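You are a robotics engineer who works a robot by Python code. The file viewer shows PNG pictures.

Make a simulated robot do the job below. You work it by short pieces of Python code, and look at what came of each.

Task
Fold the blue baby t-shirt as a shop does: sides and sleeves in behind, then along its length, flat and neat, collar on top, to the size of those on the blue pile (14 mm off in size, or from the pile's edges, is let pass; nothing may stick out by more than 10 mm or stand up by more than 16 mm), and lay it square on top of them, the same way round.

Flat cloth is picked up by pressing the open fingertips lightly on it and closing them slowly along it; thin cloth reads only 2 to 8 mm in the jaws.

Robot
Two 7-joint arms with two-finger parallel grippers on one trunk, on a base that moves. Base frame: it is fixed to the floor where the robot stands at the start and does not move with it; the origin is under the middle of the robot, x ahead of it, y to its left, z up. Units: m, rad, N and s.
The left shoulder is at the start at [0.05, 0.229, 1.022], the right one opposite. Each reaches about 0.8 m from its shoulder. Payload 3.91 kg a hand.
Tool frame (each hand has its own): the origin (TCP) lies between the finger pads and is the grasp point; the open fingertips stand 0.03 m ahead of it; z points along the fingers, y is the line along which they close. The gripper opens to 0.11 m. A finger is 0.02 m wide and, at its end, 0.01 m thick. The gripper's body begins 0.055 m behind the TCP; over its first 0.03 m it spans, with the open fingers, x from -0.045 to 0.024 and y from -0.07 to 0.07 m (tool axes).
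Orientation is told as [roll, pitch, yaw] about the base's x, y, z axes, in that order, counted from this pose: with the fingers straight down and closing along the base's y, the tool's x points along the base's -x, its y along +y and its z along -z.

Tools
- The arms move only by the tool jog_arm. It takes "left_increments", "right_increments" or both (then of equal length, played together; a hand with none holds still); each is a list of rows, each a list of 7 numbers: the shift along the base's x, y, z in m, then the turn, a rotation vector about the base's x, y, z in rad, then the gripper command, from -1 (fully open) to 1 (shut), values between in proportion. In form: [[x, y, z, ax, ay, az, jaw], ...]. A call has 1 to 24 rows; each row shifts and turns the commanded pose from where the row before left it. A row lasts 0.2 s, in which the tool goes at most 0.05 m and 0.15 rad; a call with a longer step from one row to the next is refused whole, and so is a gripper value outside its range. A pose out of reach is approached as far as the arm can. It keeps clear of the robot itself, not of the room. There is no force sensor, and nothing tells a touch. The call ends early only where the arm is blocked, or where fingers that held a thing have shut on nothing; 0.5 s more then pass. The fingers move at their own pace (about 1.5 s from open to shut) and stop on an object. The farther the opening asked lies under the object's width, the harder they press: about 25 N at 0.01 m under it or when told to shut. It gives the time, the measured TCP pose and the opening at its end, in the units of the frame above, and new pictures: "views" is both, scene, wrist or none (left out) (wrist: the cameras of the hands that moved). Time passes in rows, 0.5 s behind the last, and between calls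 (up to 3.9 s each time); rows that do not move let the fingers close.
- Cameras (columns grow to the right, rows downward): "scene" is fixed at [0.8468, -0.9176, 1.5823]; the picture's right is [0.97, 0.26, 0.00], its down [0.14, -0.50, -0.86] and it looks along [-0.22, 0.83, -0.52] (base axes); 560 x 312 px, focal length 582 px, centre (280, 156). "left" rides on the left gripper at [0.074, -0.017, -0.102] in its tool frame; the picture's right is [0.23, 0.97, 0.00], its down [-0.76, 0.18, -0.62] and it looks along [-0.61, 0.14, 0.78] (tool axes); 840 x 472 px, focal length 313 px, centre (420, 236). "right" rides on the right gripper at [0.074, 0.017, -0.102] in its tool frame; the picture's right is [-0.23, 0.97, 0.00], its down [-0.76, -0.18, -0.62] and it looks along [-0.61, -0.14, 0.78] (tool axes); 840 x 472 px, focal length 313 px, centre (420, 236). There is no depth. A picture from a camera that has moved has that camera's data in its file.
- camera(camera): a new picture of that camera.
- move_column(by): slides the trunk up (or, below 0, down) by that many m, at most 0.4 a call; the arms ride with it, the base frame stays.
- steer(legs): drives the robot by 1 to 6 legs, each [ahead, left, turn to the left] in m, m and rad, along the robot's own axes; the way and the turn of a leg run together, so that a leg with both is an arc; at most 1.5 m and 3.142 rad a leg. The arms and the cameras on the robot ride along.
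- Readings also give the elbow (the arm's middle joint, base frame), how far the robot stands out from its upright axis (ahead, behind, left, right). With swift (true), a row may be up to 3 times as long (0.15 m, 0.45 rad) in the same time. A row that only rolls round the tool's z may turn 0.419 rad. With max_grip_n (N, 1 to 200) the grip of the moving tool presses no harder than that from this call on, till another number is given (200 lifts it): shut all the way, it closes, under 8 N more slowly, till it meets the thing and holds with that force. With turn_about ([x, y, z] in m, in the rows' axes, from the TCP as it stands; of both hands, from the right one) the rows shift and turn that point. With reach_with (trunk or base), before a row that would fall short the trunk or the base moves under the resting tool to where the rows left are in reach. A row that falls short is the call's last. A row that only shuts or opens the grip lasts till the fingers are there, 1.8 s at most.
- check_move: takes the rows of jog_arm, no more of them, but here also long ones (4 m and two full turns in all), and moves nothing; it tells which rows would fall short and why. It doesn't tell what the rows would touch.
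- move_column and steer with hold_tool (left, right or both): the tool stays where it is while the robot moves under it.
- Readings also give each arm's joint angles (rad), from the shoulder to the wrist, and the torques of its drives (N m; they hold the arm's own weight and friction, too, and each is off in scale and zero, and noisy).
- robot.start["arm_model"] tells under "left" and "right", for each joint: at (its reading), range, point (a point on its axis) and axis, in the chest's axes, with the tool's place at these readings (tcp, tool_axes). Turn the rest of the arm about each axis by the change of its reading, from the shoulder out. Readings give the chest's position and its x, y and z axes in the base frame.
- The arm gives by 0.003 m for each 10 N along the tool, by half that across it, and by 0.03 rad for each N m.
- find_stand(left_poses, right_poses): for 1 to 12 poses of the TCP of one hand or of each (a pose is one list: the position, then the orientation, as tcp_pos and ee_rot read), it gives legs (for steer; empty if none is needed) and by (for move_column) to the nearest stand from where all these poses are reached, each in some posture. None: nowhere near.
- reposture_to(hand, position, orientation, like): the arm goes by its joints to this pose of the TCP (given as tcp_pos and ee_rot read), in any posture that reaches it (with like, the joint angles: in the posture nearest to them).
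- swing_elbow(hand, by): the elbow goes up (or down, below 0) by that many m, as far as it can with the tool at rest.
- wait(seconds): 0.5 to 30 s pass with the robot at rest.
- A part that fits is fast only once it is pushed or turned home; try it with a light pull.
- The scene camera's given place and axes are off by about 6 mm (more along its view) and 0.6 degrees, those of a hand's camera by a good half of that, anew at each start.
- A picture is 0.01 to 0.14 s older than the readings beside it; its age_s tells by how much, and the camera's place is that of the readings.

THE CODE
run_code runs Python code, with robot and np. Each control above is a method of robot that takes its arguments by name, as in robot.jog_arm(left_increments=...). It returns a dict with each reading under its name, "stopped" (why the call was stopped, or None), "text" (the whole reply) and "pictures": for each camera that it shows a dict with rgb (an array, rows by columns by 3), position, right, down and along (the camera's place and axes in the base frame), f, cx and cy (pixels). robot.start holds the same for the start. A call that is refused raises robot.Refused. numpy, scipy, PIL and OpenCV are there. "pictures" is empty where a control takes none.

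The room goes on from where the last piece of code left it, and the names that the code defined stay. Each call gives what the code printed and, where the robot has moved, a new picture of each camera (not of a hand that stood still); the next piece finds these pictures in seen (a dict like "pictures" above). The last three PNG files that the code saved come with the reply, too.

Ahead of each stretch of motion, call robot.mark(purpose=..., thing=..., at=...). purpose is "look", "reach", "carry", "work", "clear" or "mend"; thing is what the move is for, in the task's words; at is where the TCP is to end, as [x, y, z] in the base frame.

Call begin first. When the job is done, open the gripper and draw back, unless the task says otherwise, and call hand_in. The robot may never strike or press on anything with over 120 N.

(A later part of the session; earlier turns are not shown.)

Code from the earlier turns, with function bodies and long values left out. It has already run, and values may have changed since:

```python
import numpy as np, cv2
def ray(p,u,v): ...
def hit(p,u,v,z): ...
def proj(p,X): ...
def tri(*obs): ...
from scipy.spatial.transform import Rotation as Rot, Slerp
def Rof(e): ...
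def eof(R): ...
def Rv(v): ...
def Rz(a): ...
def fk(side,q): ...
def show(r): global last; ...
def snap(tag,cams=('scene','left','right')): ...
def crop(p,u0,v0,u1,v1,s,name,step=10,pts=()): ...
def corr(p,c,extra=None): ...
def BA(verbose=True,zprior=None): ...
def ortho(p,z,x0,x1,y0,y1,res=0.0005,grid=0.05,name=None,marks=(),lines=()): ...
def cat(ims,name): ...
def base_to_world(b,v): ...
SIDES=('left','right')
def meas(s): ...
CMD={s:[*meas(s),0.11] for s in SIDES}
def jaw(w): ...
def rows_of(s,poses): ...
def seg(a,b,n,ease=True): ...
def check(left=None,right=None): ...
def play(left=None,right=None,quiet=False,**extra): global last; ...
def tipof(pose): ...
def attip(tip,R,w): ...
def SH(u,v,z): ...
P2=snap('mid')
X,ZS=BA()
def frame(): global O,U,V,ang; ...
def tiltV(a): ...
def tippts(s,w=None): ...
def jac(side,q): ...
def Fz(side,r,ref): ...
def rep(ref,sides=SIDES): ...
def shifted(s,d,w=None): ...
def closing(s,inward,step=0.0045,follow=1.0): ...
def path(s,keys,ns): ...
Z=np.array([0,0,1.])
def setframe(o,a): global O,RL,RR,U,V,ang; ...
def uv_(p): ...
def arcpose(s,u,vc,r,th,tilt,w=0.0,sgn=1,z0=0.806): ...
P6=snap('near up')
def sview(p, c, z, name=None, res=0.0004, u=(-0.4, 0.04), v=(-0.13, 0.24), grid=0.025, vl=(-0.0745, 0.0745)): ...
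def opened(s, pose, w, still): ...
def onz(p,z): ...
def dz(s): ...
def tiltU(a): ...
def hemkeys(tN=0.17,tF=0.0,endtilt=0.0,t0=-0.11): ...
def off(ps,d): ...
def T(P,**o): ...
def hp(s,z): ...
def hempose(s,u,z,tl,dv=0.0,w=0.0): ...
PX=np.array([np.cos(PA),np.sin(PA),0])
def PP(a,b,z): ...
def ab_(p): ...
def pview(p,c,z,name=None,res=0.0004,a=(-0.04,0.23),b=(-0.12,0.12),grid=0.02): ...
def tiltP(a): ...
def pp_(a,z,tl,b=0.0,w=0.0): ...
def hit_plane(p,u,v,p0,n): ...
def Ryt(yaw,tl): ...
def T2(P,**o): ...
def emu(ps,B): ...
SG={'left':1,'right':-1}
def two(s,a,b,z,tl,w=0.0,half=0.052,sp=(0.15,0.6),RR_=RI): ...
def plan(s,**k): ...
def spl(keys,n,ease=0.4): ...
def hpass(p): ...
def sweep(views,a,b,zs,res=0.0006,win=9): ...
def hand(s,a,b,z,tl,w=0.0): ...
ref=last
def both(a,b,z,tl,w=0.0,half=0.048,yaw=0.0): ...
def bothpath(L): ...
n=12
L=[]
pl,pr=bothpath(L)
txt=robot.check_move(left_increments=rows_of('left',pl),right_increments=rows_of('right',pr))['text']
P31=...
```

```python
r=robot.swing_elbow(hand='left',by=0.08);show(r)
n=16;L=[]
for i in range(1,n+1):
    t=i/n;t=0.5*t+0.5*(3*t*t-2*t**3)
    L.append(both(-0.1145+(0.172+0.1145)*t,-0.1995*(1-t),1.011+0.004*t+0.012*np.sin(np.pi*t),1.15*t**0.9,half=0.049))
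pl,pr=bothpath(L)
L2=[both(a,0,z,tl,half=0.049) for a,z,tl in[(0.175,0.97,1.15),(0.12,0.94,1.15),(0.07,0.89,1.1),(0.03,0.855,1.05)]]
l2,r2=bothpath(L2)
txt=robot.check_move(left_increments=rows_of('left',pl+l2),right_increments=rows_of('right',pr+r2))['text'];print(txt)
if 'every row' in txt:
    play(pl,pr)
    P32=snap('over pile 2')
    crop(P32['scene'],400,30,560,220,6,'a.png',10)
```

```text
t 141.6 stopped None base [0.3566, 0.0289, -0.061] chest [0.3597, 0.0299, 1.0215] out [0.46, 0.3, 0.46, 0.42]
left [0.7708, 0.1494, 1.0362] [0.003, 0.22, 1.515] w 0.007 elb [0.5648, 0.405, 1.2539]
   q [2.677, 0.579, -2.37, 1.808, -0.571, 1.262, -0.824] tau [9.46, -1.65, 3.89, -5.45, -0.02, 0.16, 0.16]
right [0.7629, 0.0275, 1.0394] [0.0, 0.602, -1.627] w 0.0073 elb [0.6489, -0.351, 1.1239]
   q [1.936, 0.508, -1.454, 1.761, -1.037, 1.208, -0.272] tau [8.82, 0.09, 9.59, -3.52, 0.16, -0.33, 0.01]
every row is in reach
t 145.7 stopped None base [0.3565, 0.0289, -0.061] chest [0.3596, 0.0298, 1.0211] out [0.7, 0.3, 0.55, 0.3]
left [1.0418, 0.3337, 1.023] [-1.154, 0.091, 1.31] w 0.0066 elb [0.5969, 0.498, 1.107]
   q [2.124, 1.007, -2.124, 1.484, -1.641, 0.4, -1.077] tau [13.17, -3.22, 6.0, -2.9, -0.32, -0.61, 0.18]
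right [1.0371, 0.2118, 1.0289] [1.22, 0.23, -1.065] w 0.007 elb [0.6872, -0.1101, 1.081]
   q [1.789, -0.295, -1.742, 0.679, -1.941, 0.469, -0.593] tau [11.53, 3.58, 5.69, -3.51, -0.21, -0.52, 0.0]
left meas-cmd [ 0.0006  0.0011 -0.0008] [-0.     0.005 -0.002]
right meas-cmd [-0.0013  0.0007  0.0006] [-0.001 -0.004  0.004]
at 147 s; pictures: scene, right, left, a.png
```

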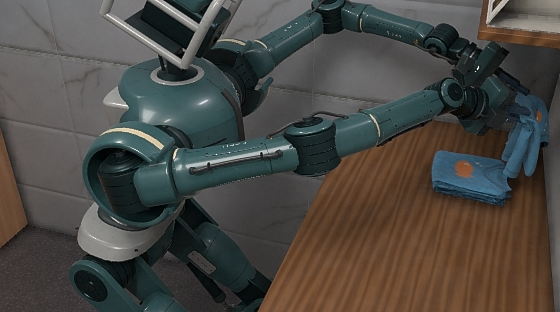

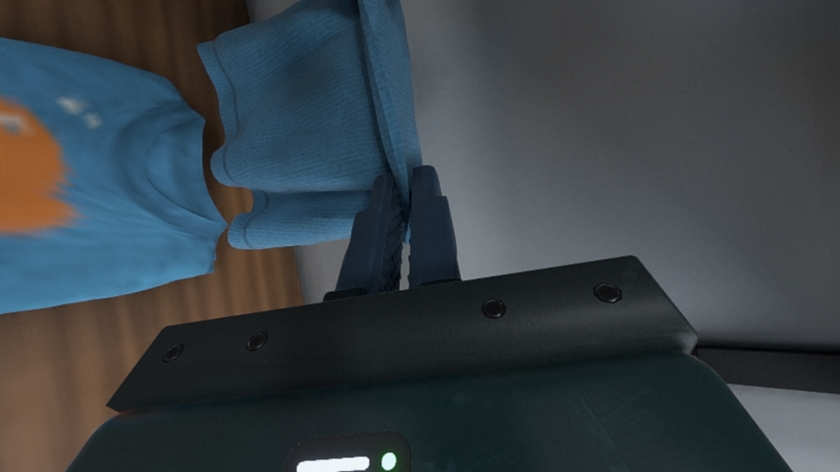

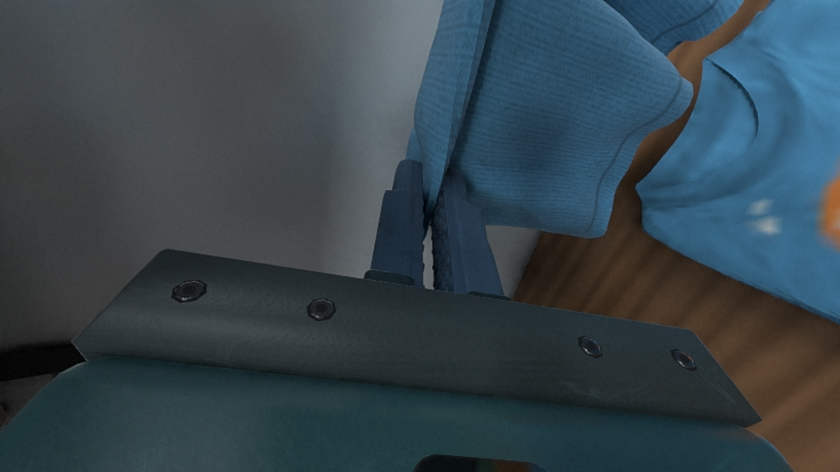

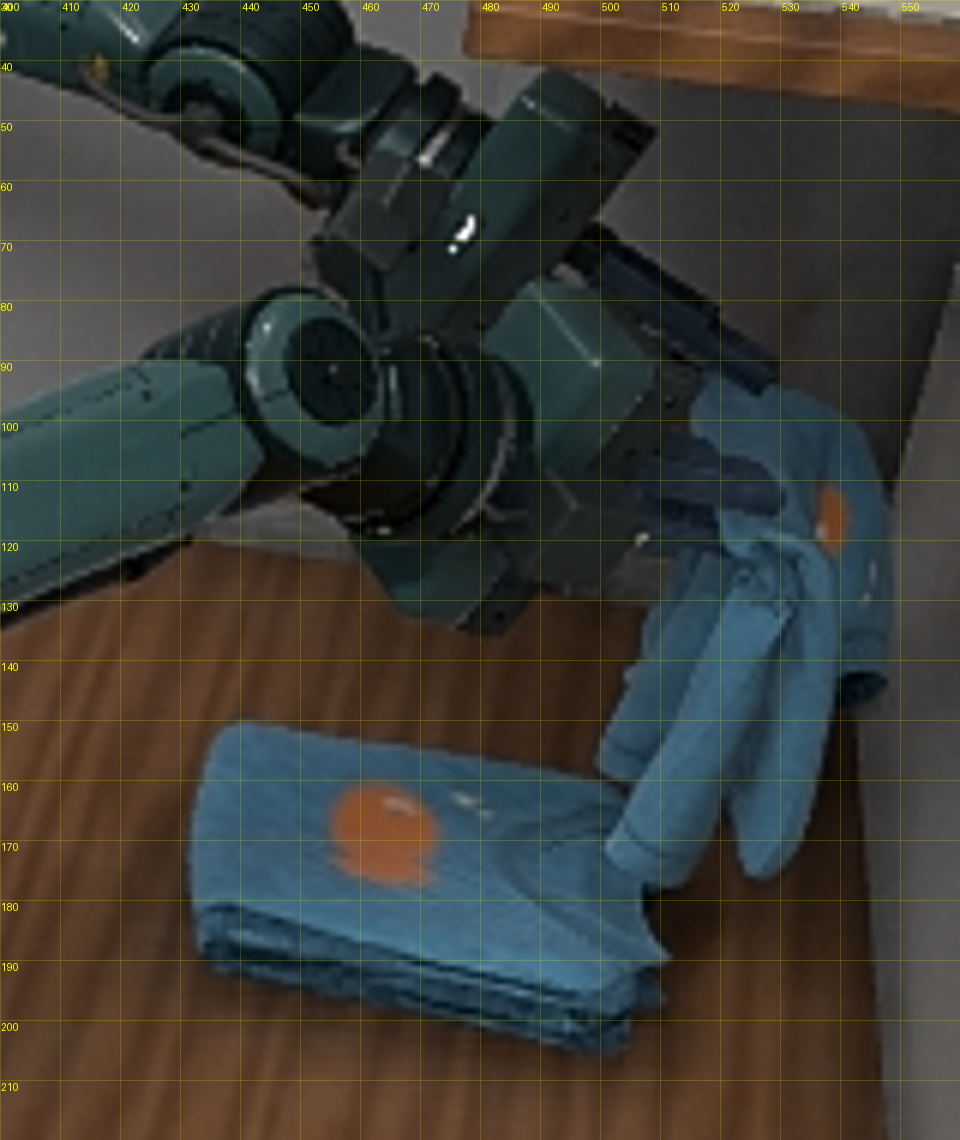

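```python
print('hem left corner',T2(P32,left=(604,236),right=(197,45),scene=(500,158)))
print('hem peak',T2(P32,left=(692,95),right=(212,165),scene=(501,172)))
print('hem right',T2(P32,right=(240,249),scene=(511,177.5)))
print('eye',T2(P32,left=(836,215),right=(12,123)),'b1',T2(P32,left=(766,225),right=(72,105)),ab_(X['b1']))
for uv in[(520,168),(640,186),(766,203)]:
    p=hit(corr(P2['left'],'left'),*uv,0.0);print('wall foot',p,Rz(0.061)@(p-[0.3565,0.0289,0]))
for uv in[(545,176),(700,188)]:
    p=hit(corr(P6['left'],'left'),*uv,0.0);print('wall foot',p,Rz(0.061)@(p-[0.3565,0.0289,0]))
L2=[both(a,0,z,tl,half=0.049) for a,z,tl in[(0.172,1.015,1.15),(0.175,0.97,1.15),(0.12,0.94,1.15),(0.07,0.89,1.1),(0.03,0.855,1.05),(-0.02,0.87,1.0)]]
l2,r2=bothpath(L2)
for B in[(0.3596,0.0,-0.061),(0.375,-0.005,-0.061),(0.38,-0.015,-0.061)]:
    B=np.array(B);print(B);check(emu(l2,B),emu(r2,B))
```

```text
hem left corner (array([0.1644, 0.0827, 0.8457]), array([0.0043, 0.0147, 0.0168]))
hem peak (array([ 0.1556, -0.0125,  0.8597]), array([0.0073, 0.0126, 0.0077]))
hem right (array([ 0.1666, -0.0633,  0.8719]), array([0.0026, 0.0026]))
eye (array([0.0787, 0.0205, 0.8434]), array([0.0004, 0.0004])) b1 (array([0.0991, 0.0342, 0.8454]), array([0.0031, 0.0031])) [0.1018 0.0391 0.8355]
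wall foot [0.3368 0.6399 0.    ] [-0.0569  0.6086  0.    ]
wall foot [-0.1709  0.6745  0.    ] [-0.5658  0.6123  0.    ]
wall foot [-0.7399  0.705   0.    ] [-1.1356  0.608   0.    ]
wall foot [0.0577 0.6547 0.    ] [-0.3364  0.6064  0.    ]
wall foot [-0.7076  0.7055  0.    ] [-1.1034  0.6104  0.    ]
[ 0.3596  0.     -0.061 ]
right hand would fall short: row 1, 2 (row 1: joint 2 at its end (1 is at the shoulder); short by 0.007 m and 0.0 rad; another posture of the arm reaches the last pose; with reach_with the robot looks for a place from which the rows are in reach)
[ 0.375 -0.005 -0.061]
every row is in reach
[ 0.38  -0.015 -0.061]
right hand would fall short: row 1, 2 (row 1: joint 2 at its end (1 is at the shoulder); short by 0.005 m and 0.0 rad; another posture of the arm reaches the last pose; with reach_with the robot looks for a place from which the rows are in reach)
at 148 s; pictures: scene
```

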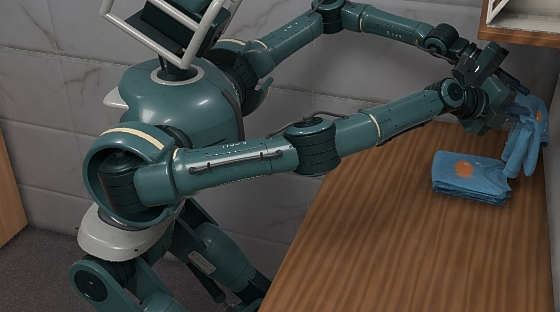

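```python
K=spl([(0.172,1.015,1.15),(0.183,0.995,1.18),(0.181,0.976,1.2),(0.155,0.969,1.2),(0.12,0.955,1.17)],11)
pl,pr=bothpath([both(a,0,z,tl,half=0.049) for a,z,tl in K])
txt=robot.check_move(left_increments=rows_of('left',pl),right_increments=rows_of('right',pr))['text'];print(txt)
if 'every row' in txt:
    play(pl,pr)
    P33=snap('touch down')
    crop(P33['scene'],400,60,560,220,6,'a.png',10)
```

```text
every row is in reach
t 150.5 stopped None base [0.3565, 0.0289, -0.061] chest [0.3597, 0.0297, 1.0214] out [0.64, 0.3, 0.58, 0.3]
left [0.9894, 0.3364, 0.9622] [-1.178, 0.087, 1.307] w 0.0066 elb [0.5592, 0.532, 1.064]
   q [1.986, 1.213, -2.044, 1.758, -2.149, 0.384, -0.705] tau [10.57, -2.91, 6.27, -2.59, -0.28, -0.36, 0.09]
right [0.9855, 0.2141, 0.9687] [1.232, 0.214, -1.062] w 0.007 elb [0.698, -0.15, 1.0679]
   q [1.74, -0.166, -1.796, 1.091, -2.491, 0.586, -0.017] tau [11.03, 2.74, 8.44, -3.52, -0.27, -0.07, -0.04]
left meas-cmd [ 0.0003  0.0008 -0.001 ] [-0.002  0.001 -0.003]
right meas-cmd [-0.0007  0.      0.0008] [-0.008 -0.002  0.005]
at 151 s; pictures: scene, right, left, a.png
```

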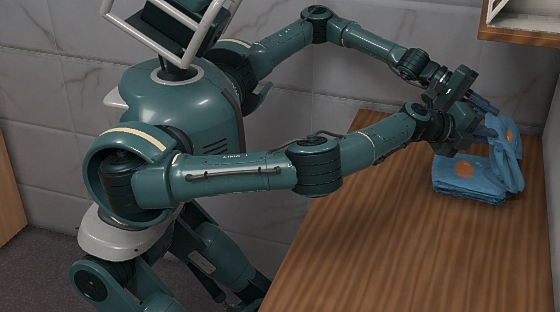

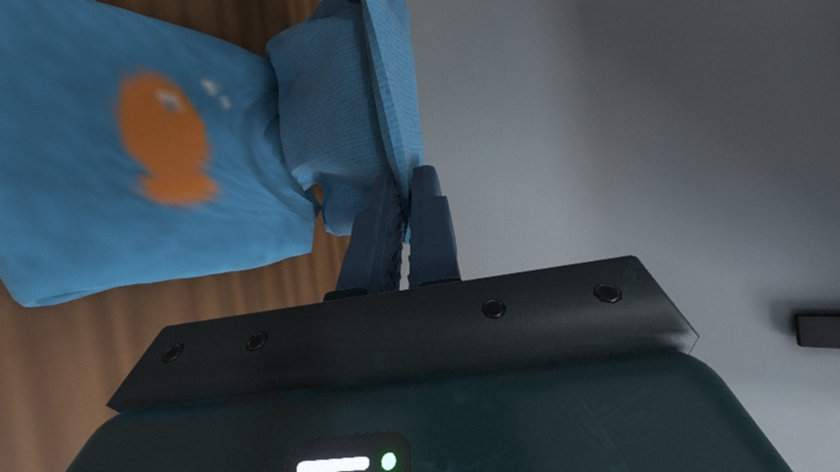

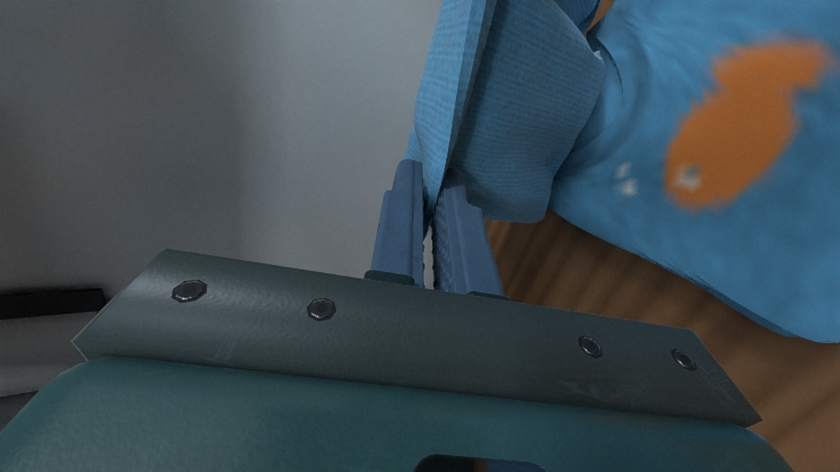

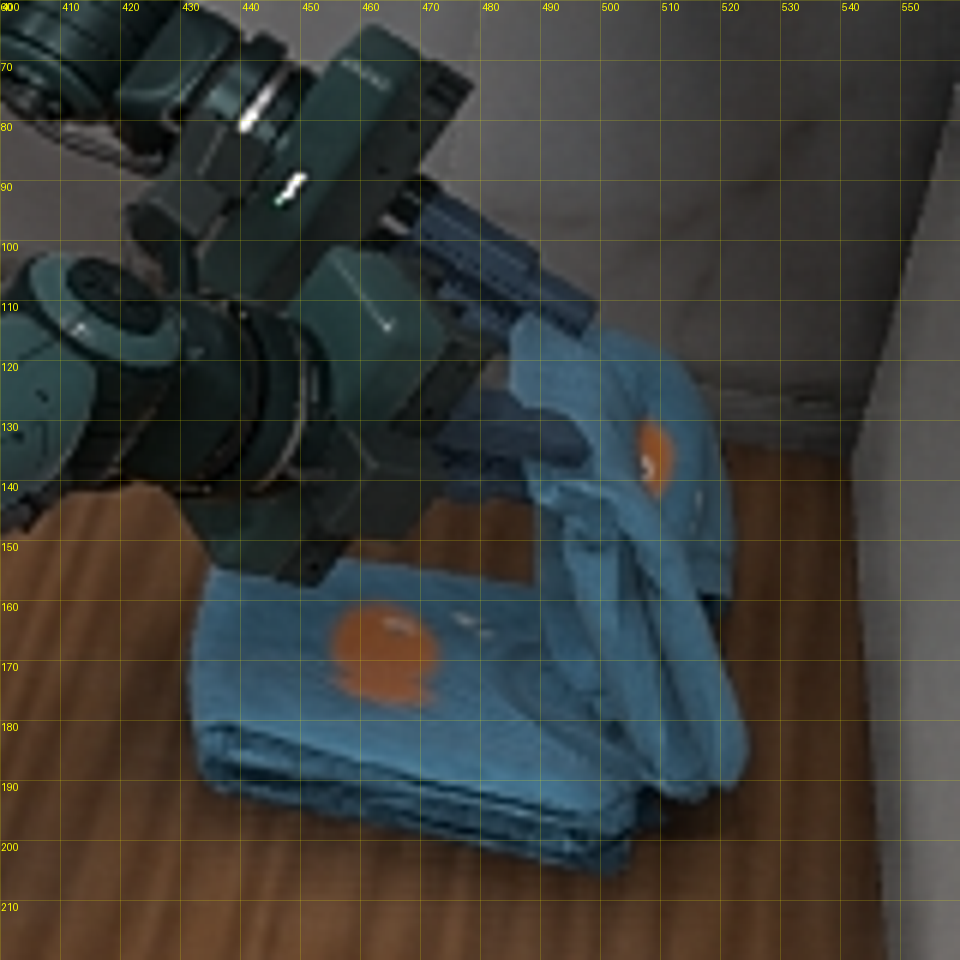

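```python
K=spl([(0.12,0.955,1.17),(0.085,0.93,1.12),(0.055,0.895,1.06),(0.036,0.864,1.0)],9)
L2=[both(a,0,z,tl,half=0.049) for a,z,tl in [(0.12,0.955,1.17)]+list(K)+[(0.028,0.853,1.0),(-0.02,0.87,0.95)]]
l2,r2=bothpath(L2)
B=np.array([0.3596-0.0024,0.0295-0.04,-0.061])
txt=robot.check_move(left_increments=rows_of('left',emu(l2,B)),right_increments=rows_of('right',emu(r2,B)))['text'];print(txt)
if 'every row' in txt:
    r=robot.steer(legs=[[0,-0.04,0]],hold_tool='both');show(r)
    for s in SIDES: print(s,meas(s)[0]-CMD[s][0],Rot.from_matrix(meas(s)[1]@CMD[s][1].T).as_rotvec())
```

```text
every row is in reach
t 152.3 stopped None base [0.3571, -0.0105, -0.061] chest [0.3573, -0.0098, 1.0214] out [0.64, 0.3, 0.58, 0.3]
left [0.9893, 0.3371, 0.9622] [-1.18, 0.087, 1.309] w 0.0066 elb [0.5431, 0.4991, 1.062]
   q [2.037, 1.258, -2.105, 1.682, -1.876, 0.318, -1.007] tau [10.4, -3.63, 6.38, -2.36, -0.32, -0.69, 0.17]
right [0.9856, 0.215, 0.968] [1.232, 0.214, -1.062] w 0.007 elb [0.686, -0.143, 1.059]
   q [1.719, -0.319, -1.798, 0.883, -2.412, 0.553, -0.099] tau [10.67, 2.87, 7.04, -3.12, -0.36, -0.05, 0.1]
left [ 0.0002  0.0015 -0.001 ] [-0.002  -0.0008 -0.001 ]
right [-0.0006  0.0009  0.0001] [-0.0082 -0.0019  0.0048]
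at 152 s; pictures: scene
```

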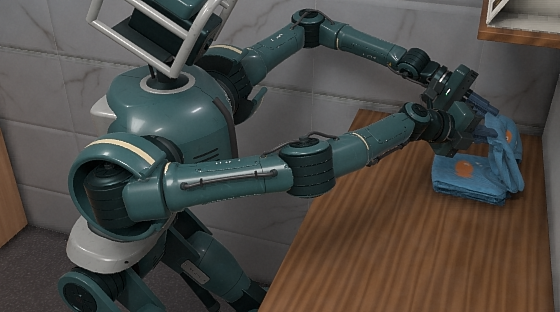

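```python
pl,pr=bothpath([both(a,0,z,tl,half=0.049) for a,z,tl in K])
txt=robot.check_move(left_increments=rows_of('left',pl),right_increments=rows_of('right',pr))['text'];print(txt)
if 'every row' in txt:
    play(pl,pr)
    P34=snap('laid')
    crop(P34['scene'],400,110,540,220,8,'a.png',10)
    cat([pview(P34['left'],'left',0.855),pview(P34['right'],'right',0.855),pview(P34['scene'],'scene',0.855)],'b.png')
```

```text
every row is in reach
t 154.7 stopped None base [0.3571, -0.0106, -0.061] chest [0.3572, -0.0099, 1.0214] out [0.56, 0.3, 0.6, 0.3]
left [0.9071, 0.3421, 0.8754] [-1.014, 0.121, 1.324] w 0.0066 elb [0.486, 0.5189, 1.0279]
   q [1.944, 1.477, -2.119, 1.93, -2.004, 0.412, -0.958] tau [8.56, -3.43, 5.95, -1.69, -0.3, -0.3, 0.12]
right [0.9035, 0.2197, 0.8808] [1.082, 0.3, -1.099] w 0.007 elb [0.695, -0.1659, 1.026]
   q [1.6, -0.243, -1.794, 1.225, -2.574, 0.764, 0.143] tau [10.13, 0.15, 8.91, -1.98, -0.28, 0.12, -0.02]
left meas-cmd [-0.0004  0.0018 -0.0012] [-0.003 -0.002 -0.003]
right meas-cmd [-0.0008  0.0009  0.0002] [-0.01  -0.003  0.007]
at 155 s; pictures: scene, right, left, a.png, b.png
```

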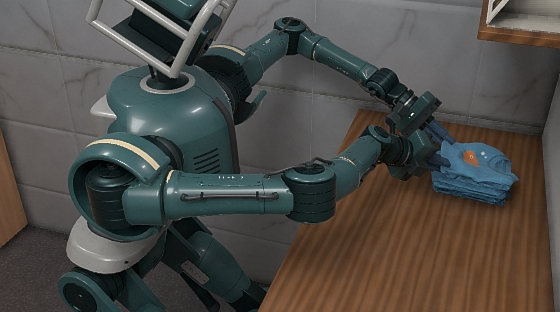

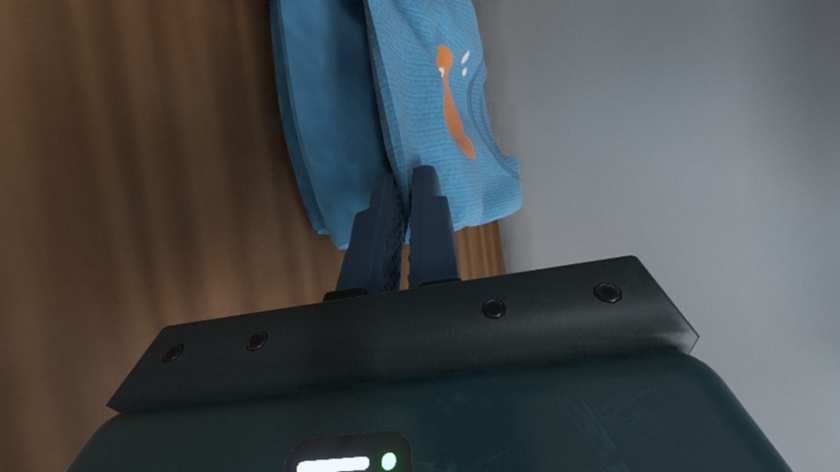

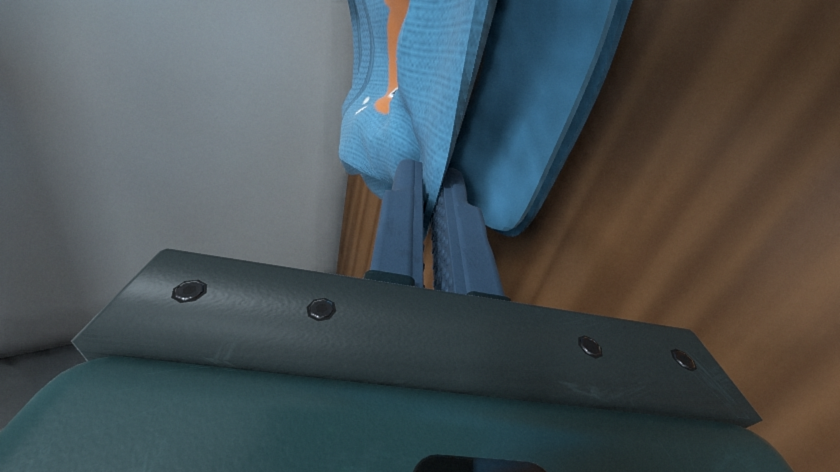

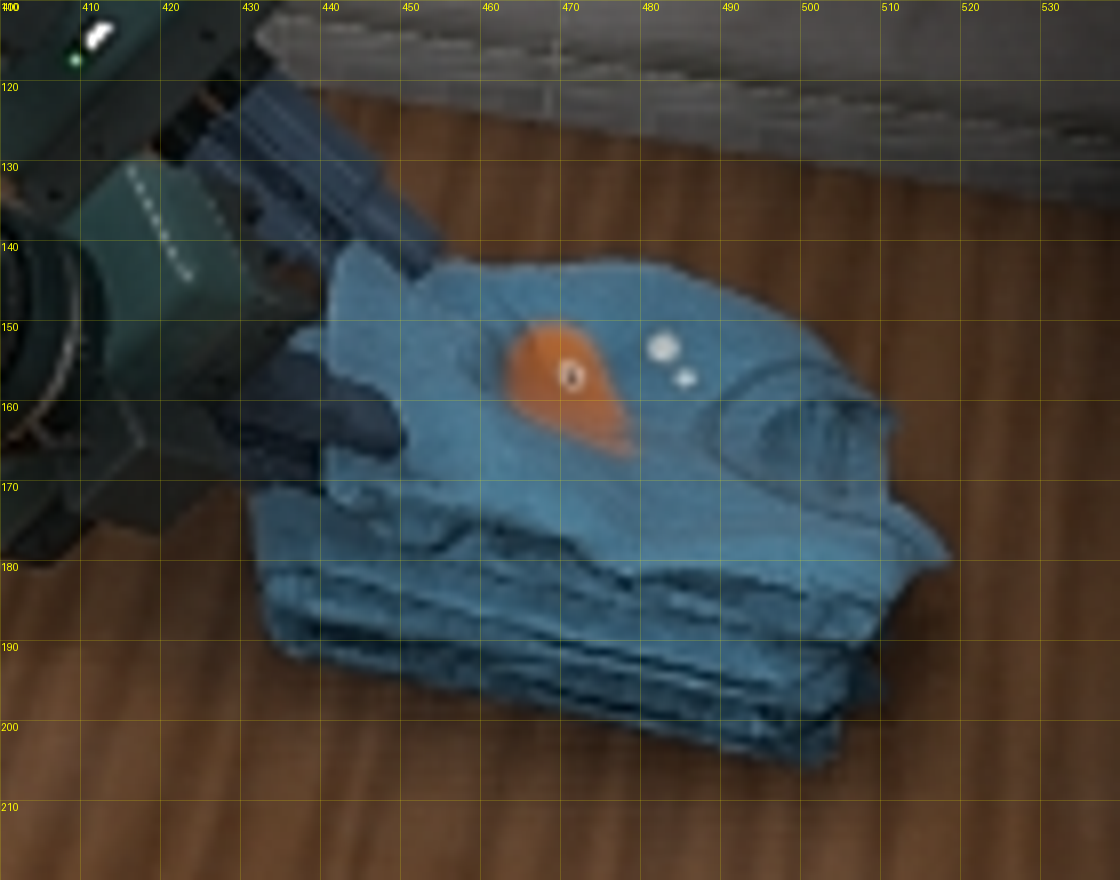

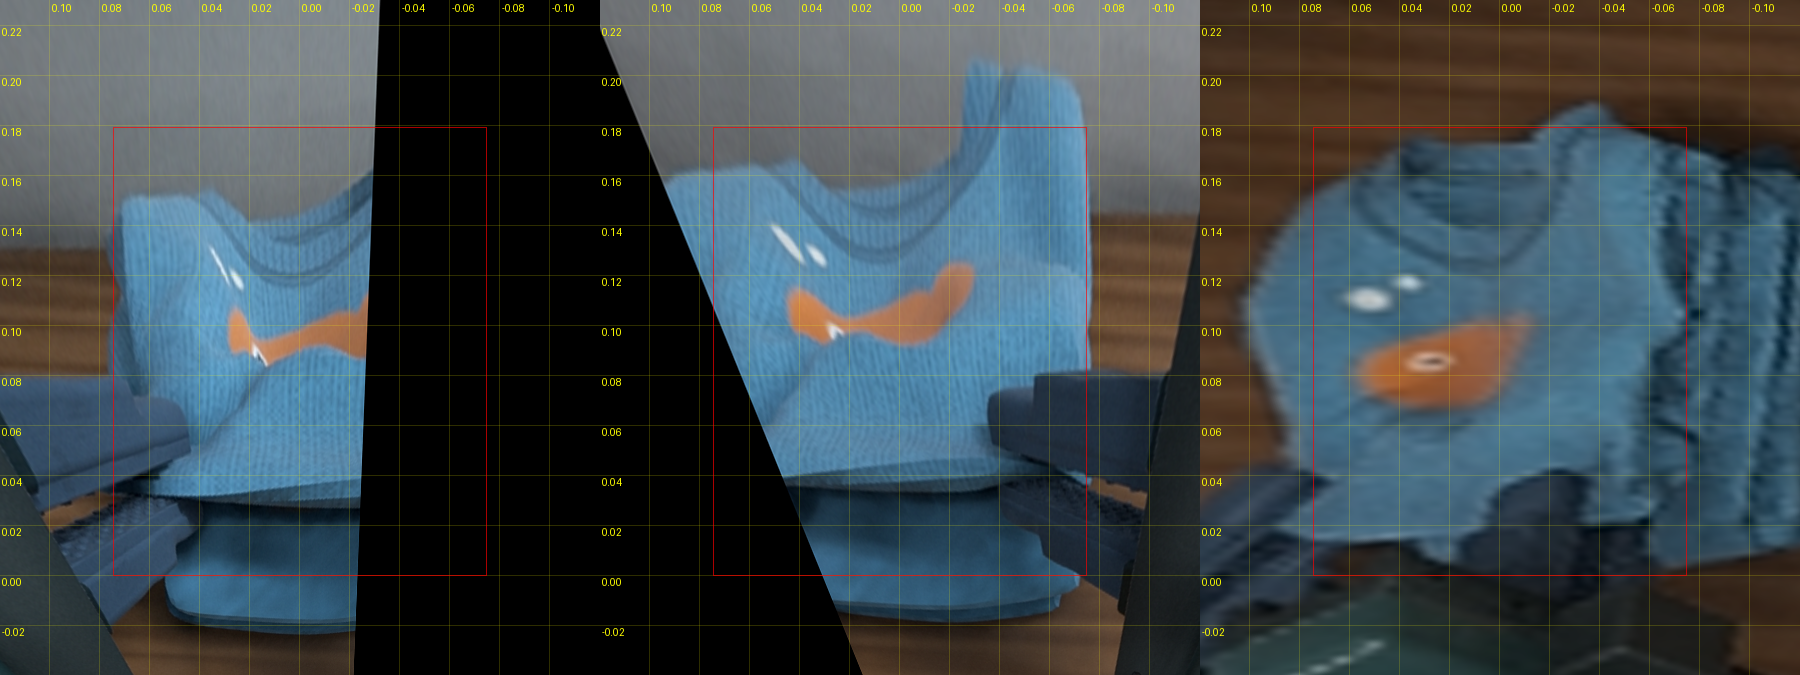

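```python
cat([crop(P34['left'],330,0,540,250,4,None,20),crop(P34['right'],260,0,530,260,4,None,20)],'a.png')
print('b1',T2(P34,left=(360,109),right=(465,57),scene=(483,153.5)))
print('b2',T2(P34,left=(366,100.5),right=(464,72),scene=(485.7,157.3)))
print('eye',T2(P34,left=(391,95),right=(441,72),scene=(471.5,157)))
print('tail',T2(P34,right=(472,158),scene=(479,166)))
for s in SIDES: print(s,ab_(tipof(meas(s))))
```

```text
b1 (array([0.108 , 0.0313, 0.866 ]), array([0.0029, 0.0019, 0.0013]))
b2 (array([0.1153, 0.0265, 0.8596]), array([0.0032, 0.0018, 0.0015]))
eye (array([0.0844, 0.0186, 0.8604]), array([0.0023, 0.0022, 0.0005]))
tail (array([ 0.1012, -0.0311,  0.8671]), array([0.0022, 0.0022]))
left [0.0355 0.0506 0.8597]
right [ 0.035  -0.0481  0.8673]
at 155 s; pictures: a.png
```

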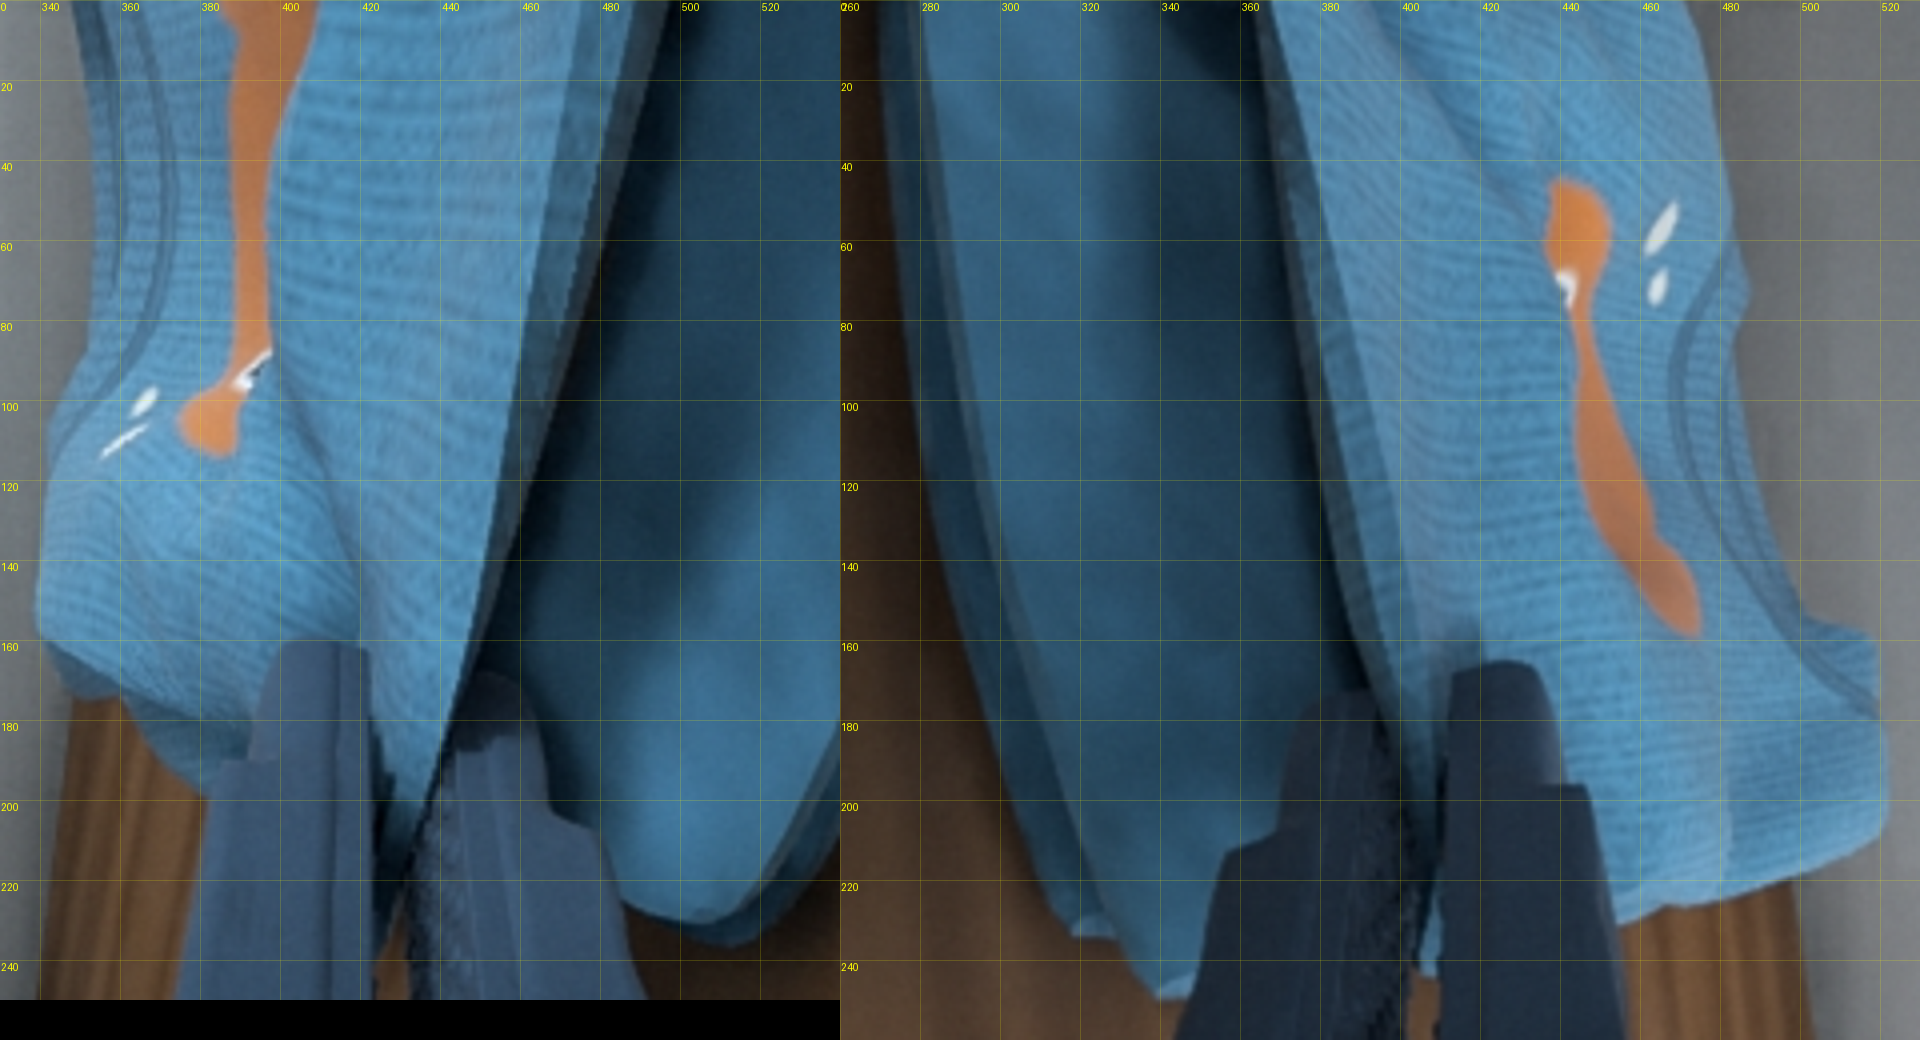

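```python
k1=both(0.029,0,0.853,1.0,half=0.049)
op={s:opened(s,k1[s],0.028,-Z) for s in SIDES}
for s in SIDES: op[s][0]=op[s][0]-PX*0.0
wd={s:[op[s][0]-PX*0.045+Z*0.008,op[s][1],0.028] for s in SIDES}
pl=path('left',[k1['left'],op['left'],wd['left']],[3,4,5]);pr=path('right',[k1['right'],op['right'],wd['right']],[3,4,5])
for p in(pl,pr):
    for i,w in zip(range(3,7),(0.012,0.018,0.023,0.028)): p[i][2]=w
txt=robot.check_move(left_increments=rows_of('left',pl),right_increments=rows_of('right',pr))['text'];print(txt)
if 'every row' in txt:
    play(pl[:3],pr[:3],quiet=True)
    robot.mark(purpose='clear',thing='folded blue baby t-shirt',at=[float(x) for x in wd['left'][0]])
    play(pl[3:],pr[3:])
    P35=snap('released on pile')
    crop(P35['scene'],400,110,540,220,8,'a.png',10)
    cat([crop(P35['left'],230,0,540,270,3,None,20),crop(P35['right'],300,0,600,280,3,None,20)],'b.png')
```

```text
every row is in reach
t 158.2 stopped None base [0.3571, -0.0106, -0.061] chest [0.3573, -0.0099, 1.0206] out [0.52, 0.3, 0.6, 0.3]
left [0.8629, 0.3441, 0.8833] [-1.014, 0.124, 1.323] w 0.0276 elb [0.44, 0.5261, 1.01]
   q [1.946, 1.641, -2.059, 2.084, -1.99, 0.497, -1.023] tau [6.12, -3.73, 5.57, -0.67, -0.16, -0.72, 0.09]
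right [0.8579, 0.2219, 0.8877] [1.084, 0.3, -1.1] w 0.0283 elb [0.696, -0.171, 1.033]
   q [1.628, -0.225, -1.782, 1.405, -2.623, 0.904, 0.241] tau [9.26, 0.7, 9.39, -1.98, -0.41, 0.01, -0.04]
left meas-cmd [ 0.0008  0.0012 -0.0004] [-0.006 -0.001 -0.004]
right meas-cmd [-0.001   0.0005  0.    ] [-0.009 -0.005  0.006]
at 158 s; pictures: scene, right, left, a.png, b.png
```

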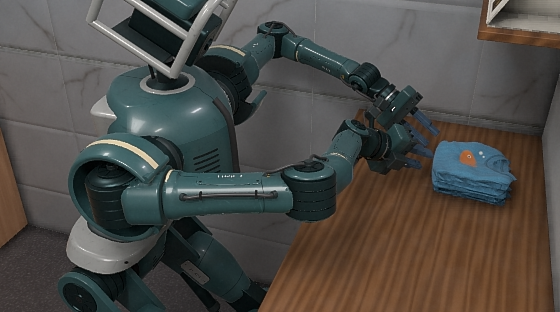

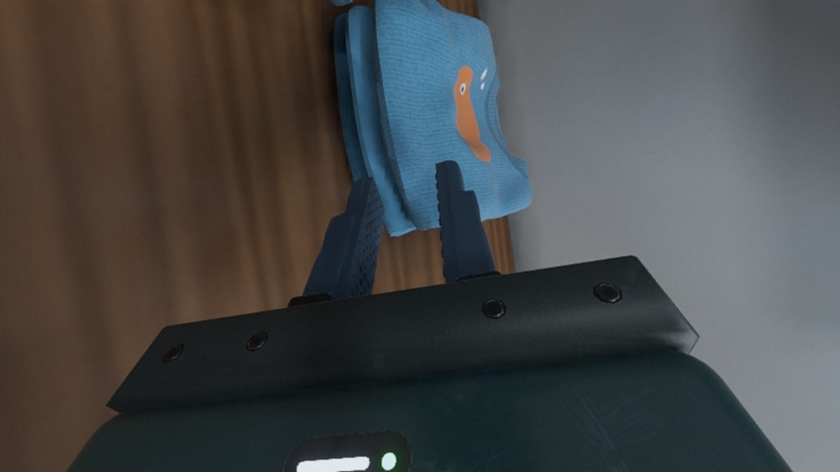

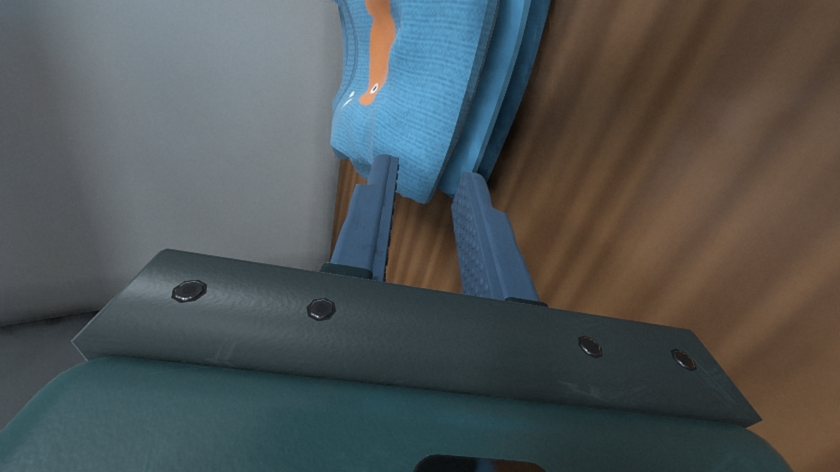

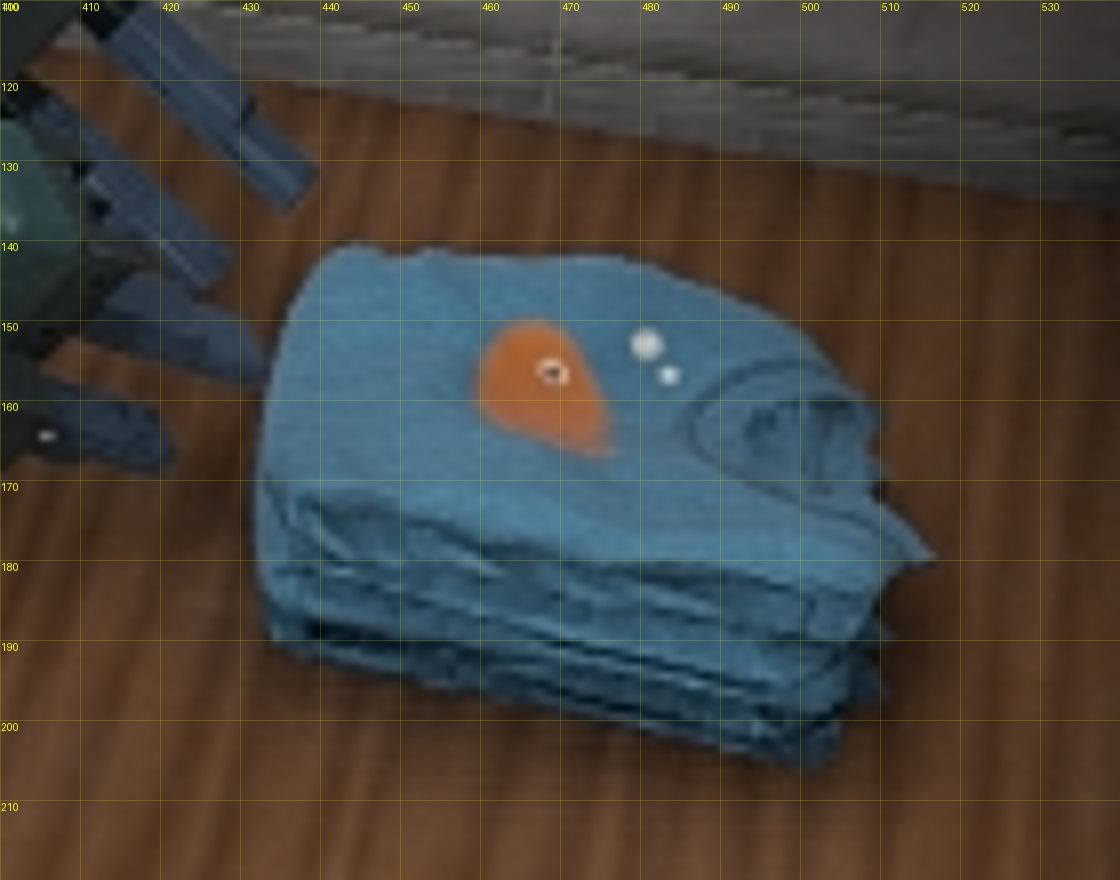

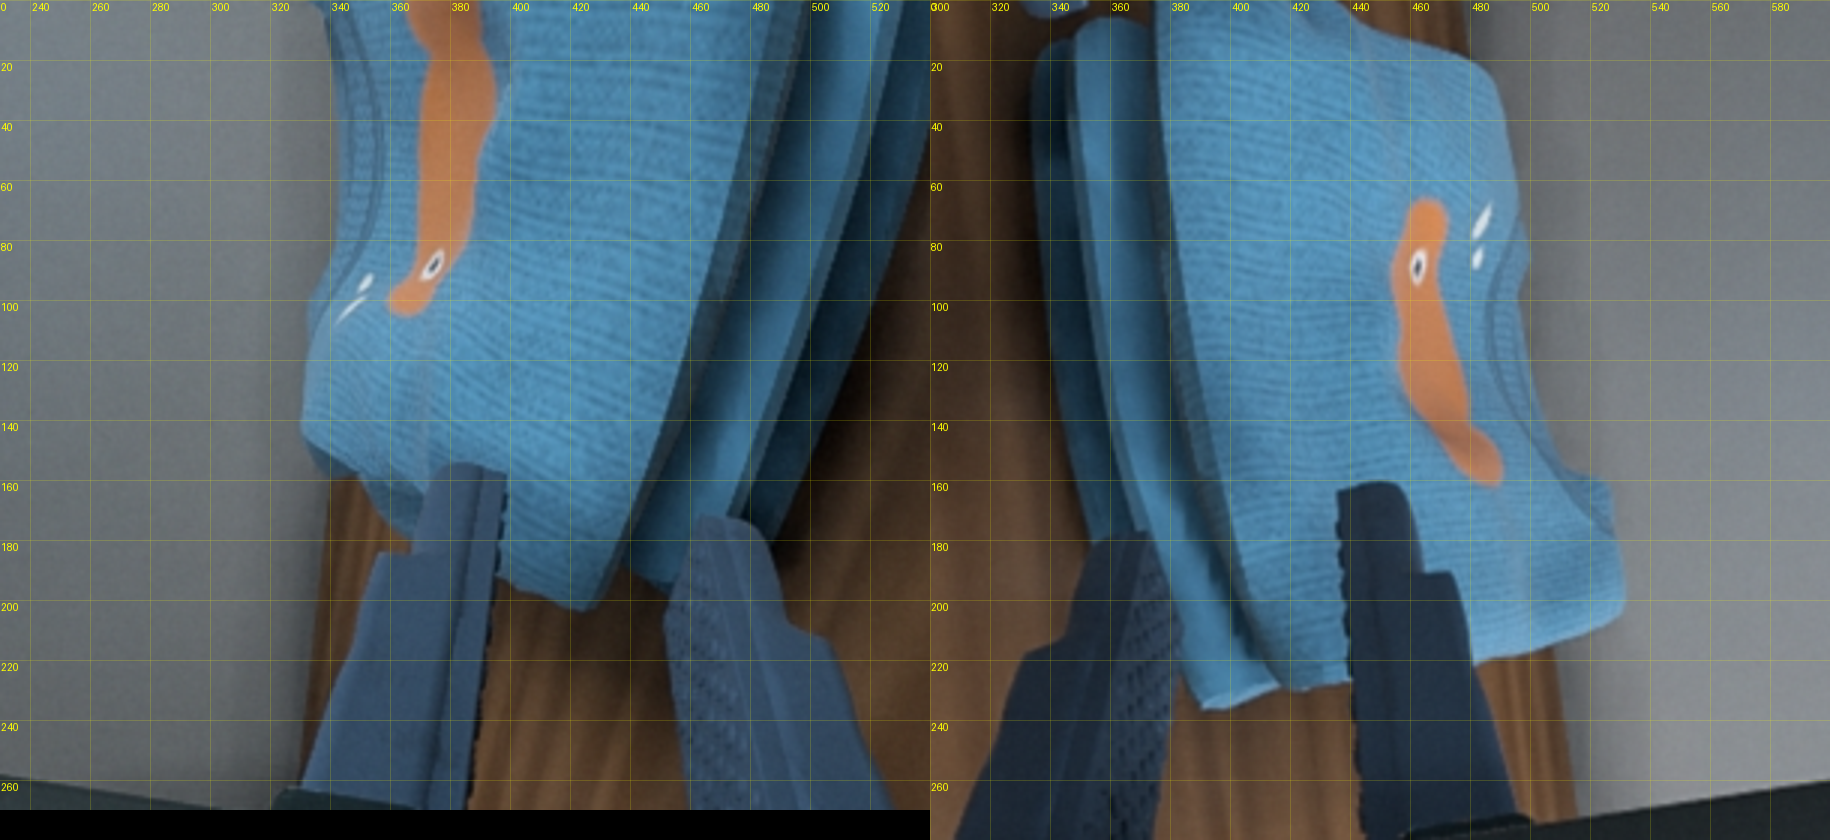

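```python
print('hump',T2(P35,left=(332,135),right=(488,27),scene=(479,143)))
print('eye',T2(P35,left=(374.5,88),right=(462.5,89),scene=(469,156.5)))
print('b1',T2(P35,left=(347,103),right=(484,73),scene=(481,153)))
print('b2',T2(P35,left=(352,94),right=(482.5,86),scene=(483.7,157)))
print('r shoulder',T2(P35,right=(531,200),scene=(509,183)))
print('r collar tip',T2(P35,right=(526,161),scene=(517,179.7)))
robot.mark(purpose='look',thing='folded blue baby t-shirt on the pile (size and flatness)',at=[float(x) for x in PP(0.03,0.06,1.02)])
vl=hand('left',0.075,0.055,1.0,0.8,0.028);vr=hand('right',0.06,-0.09,0.99,0.8,0.028)
pl=seg(CMD['left'],vl,8);pr=seg(CMD['right'],vr,8)
print(vl[0]-0.19*vl[1][:,2])
txt=robot.check_move(left_increments=rows_of('left',pl),right_increments=rows_of('right',pr))['text'];print(txt)
if 'every row' in txt:
    play(pl,pr)
    P36=snap('look')
    cat([pview(P36['left'],'left',0.857),pview(P36['right'],'right',0.857),pview(P35['scene'],'scene',0.857)],'a.png')
```

```text
hump (array([0.0953, 0.0562, 0.8774]), array([0.0053, 0.0041, 0.0022]))
eye (array([0.0781, 0.0187, 0.8592]), array([0.0037, 0.0023, 0.0017]))
b1 (array([0.1035, 0.033 , 0.8653]), array([0.0039, 0.0027, 0.0015]))
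b2 (array([0.1107, 0.0272, 0.8591]), array([0.004 , 0.0027, 0.0016]))
r shoulder (array([ 0.1676, -0.0672,  0.8634]), array([0.002, 0.002]))
r collar tip (array([ 0.1871, -0.0296,  0.8547]), array([0.0045, 0.0045]))
[0.82   0.3929 1.1496]
every row is in reach
t 160.3 stopped None base [0.357, -0.0106, -0.061] chest [0.3571, -0.0099, 1.0212] out [0.61, 0.3, 0.58, 0.3]
left [0.95, 0.3455, 1.0205] [-0.817, 0.156, 1.353] w 0.0276 elb [0.5431, 0.4938, 1.0851]
   q [2.176, 1.225, -1.939, 1.593, -1.412, 0.946, -1.302] tau [10.19, -4.75, 5.89, -1.74, -0.14, -0.63, 0.17]
right [0.9278, 0.1769, 1.0078] [0.893, 0.396, -1.164] w 0.0283 elb [0.6921, -0.2, 1.0972]
   q [1.822, -0.129, -1.588, 1.157, -1.909, 0.829, -0.335] tau [10.55, 2.72, 8.61, -2.17, -0.29, -0.39, 0.1]
left meas-cmd [-0.0005  0.0017  0.0001] [-0.004 -0.004 -0.   ]
right meas-cmd [-0.0012  0.0006  0.0005] [-0.008 -0.001  0.009]
at 160 s; pictures: scene, right, left, a.png
```

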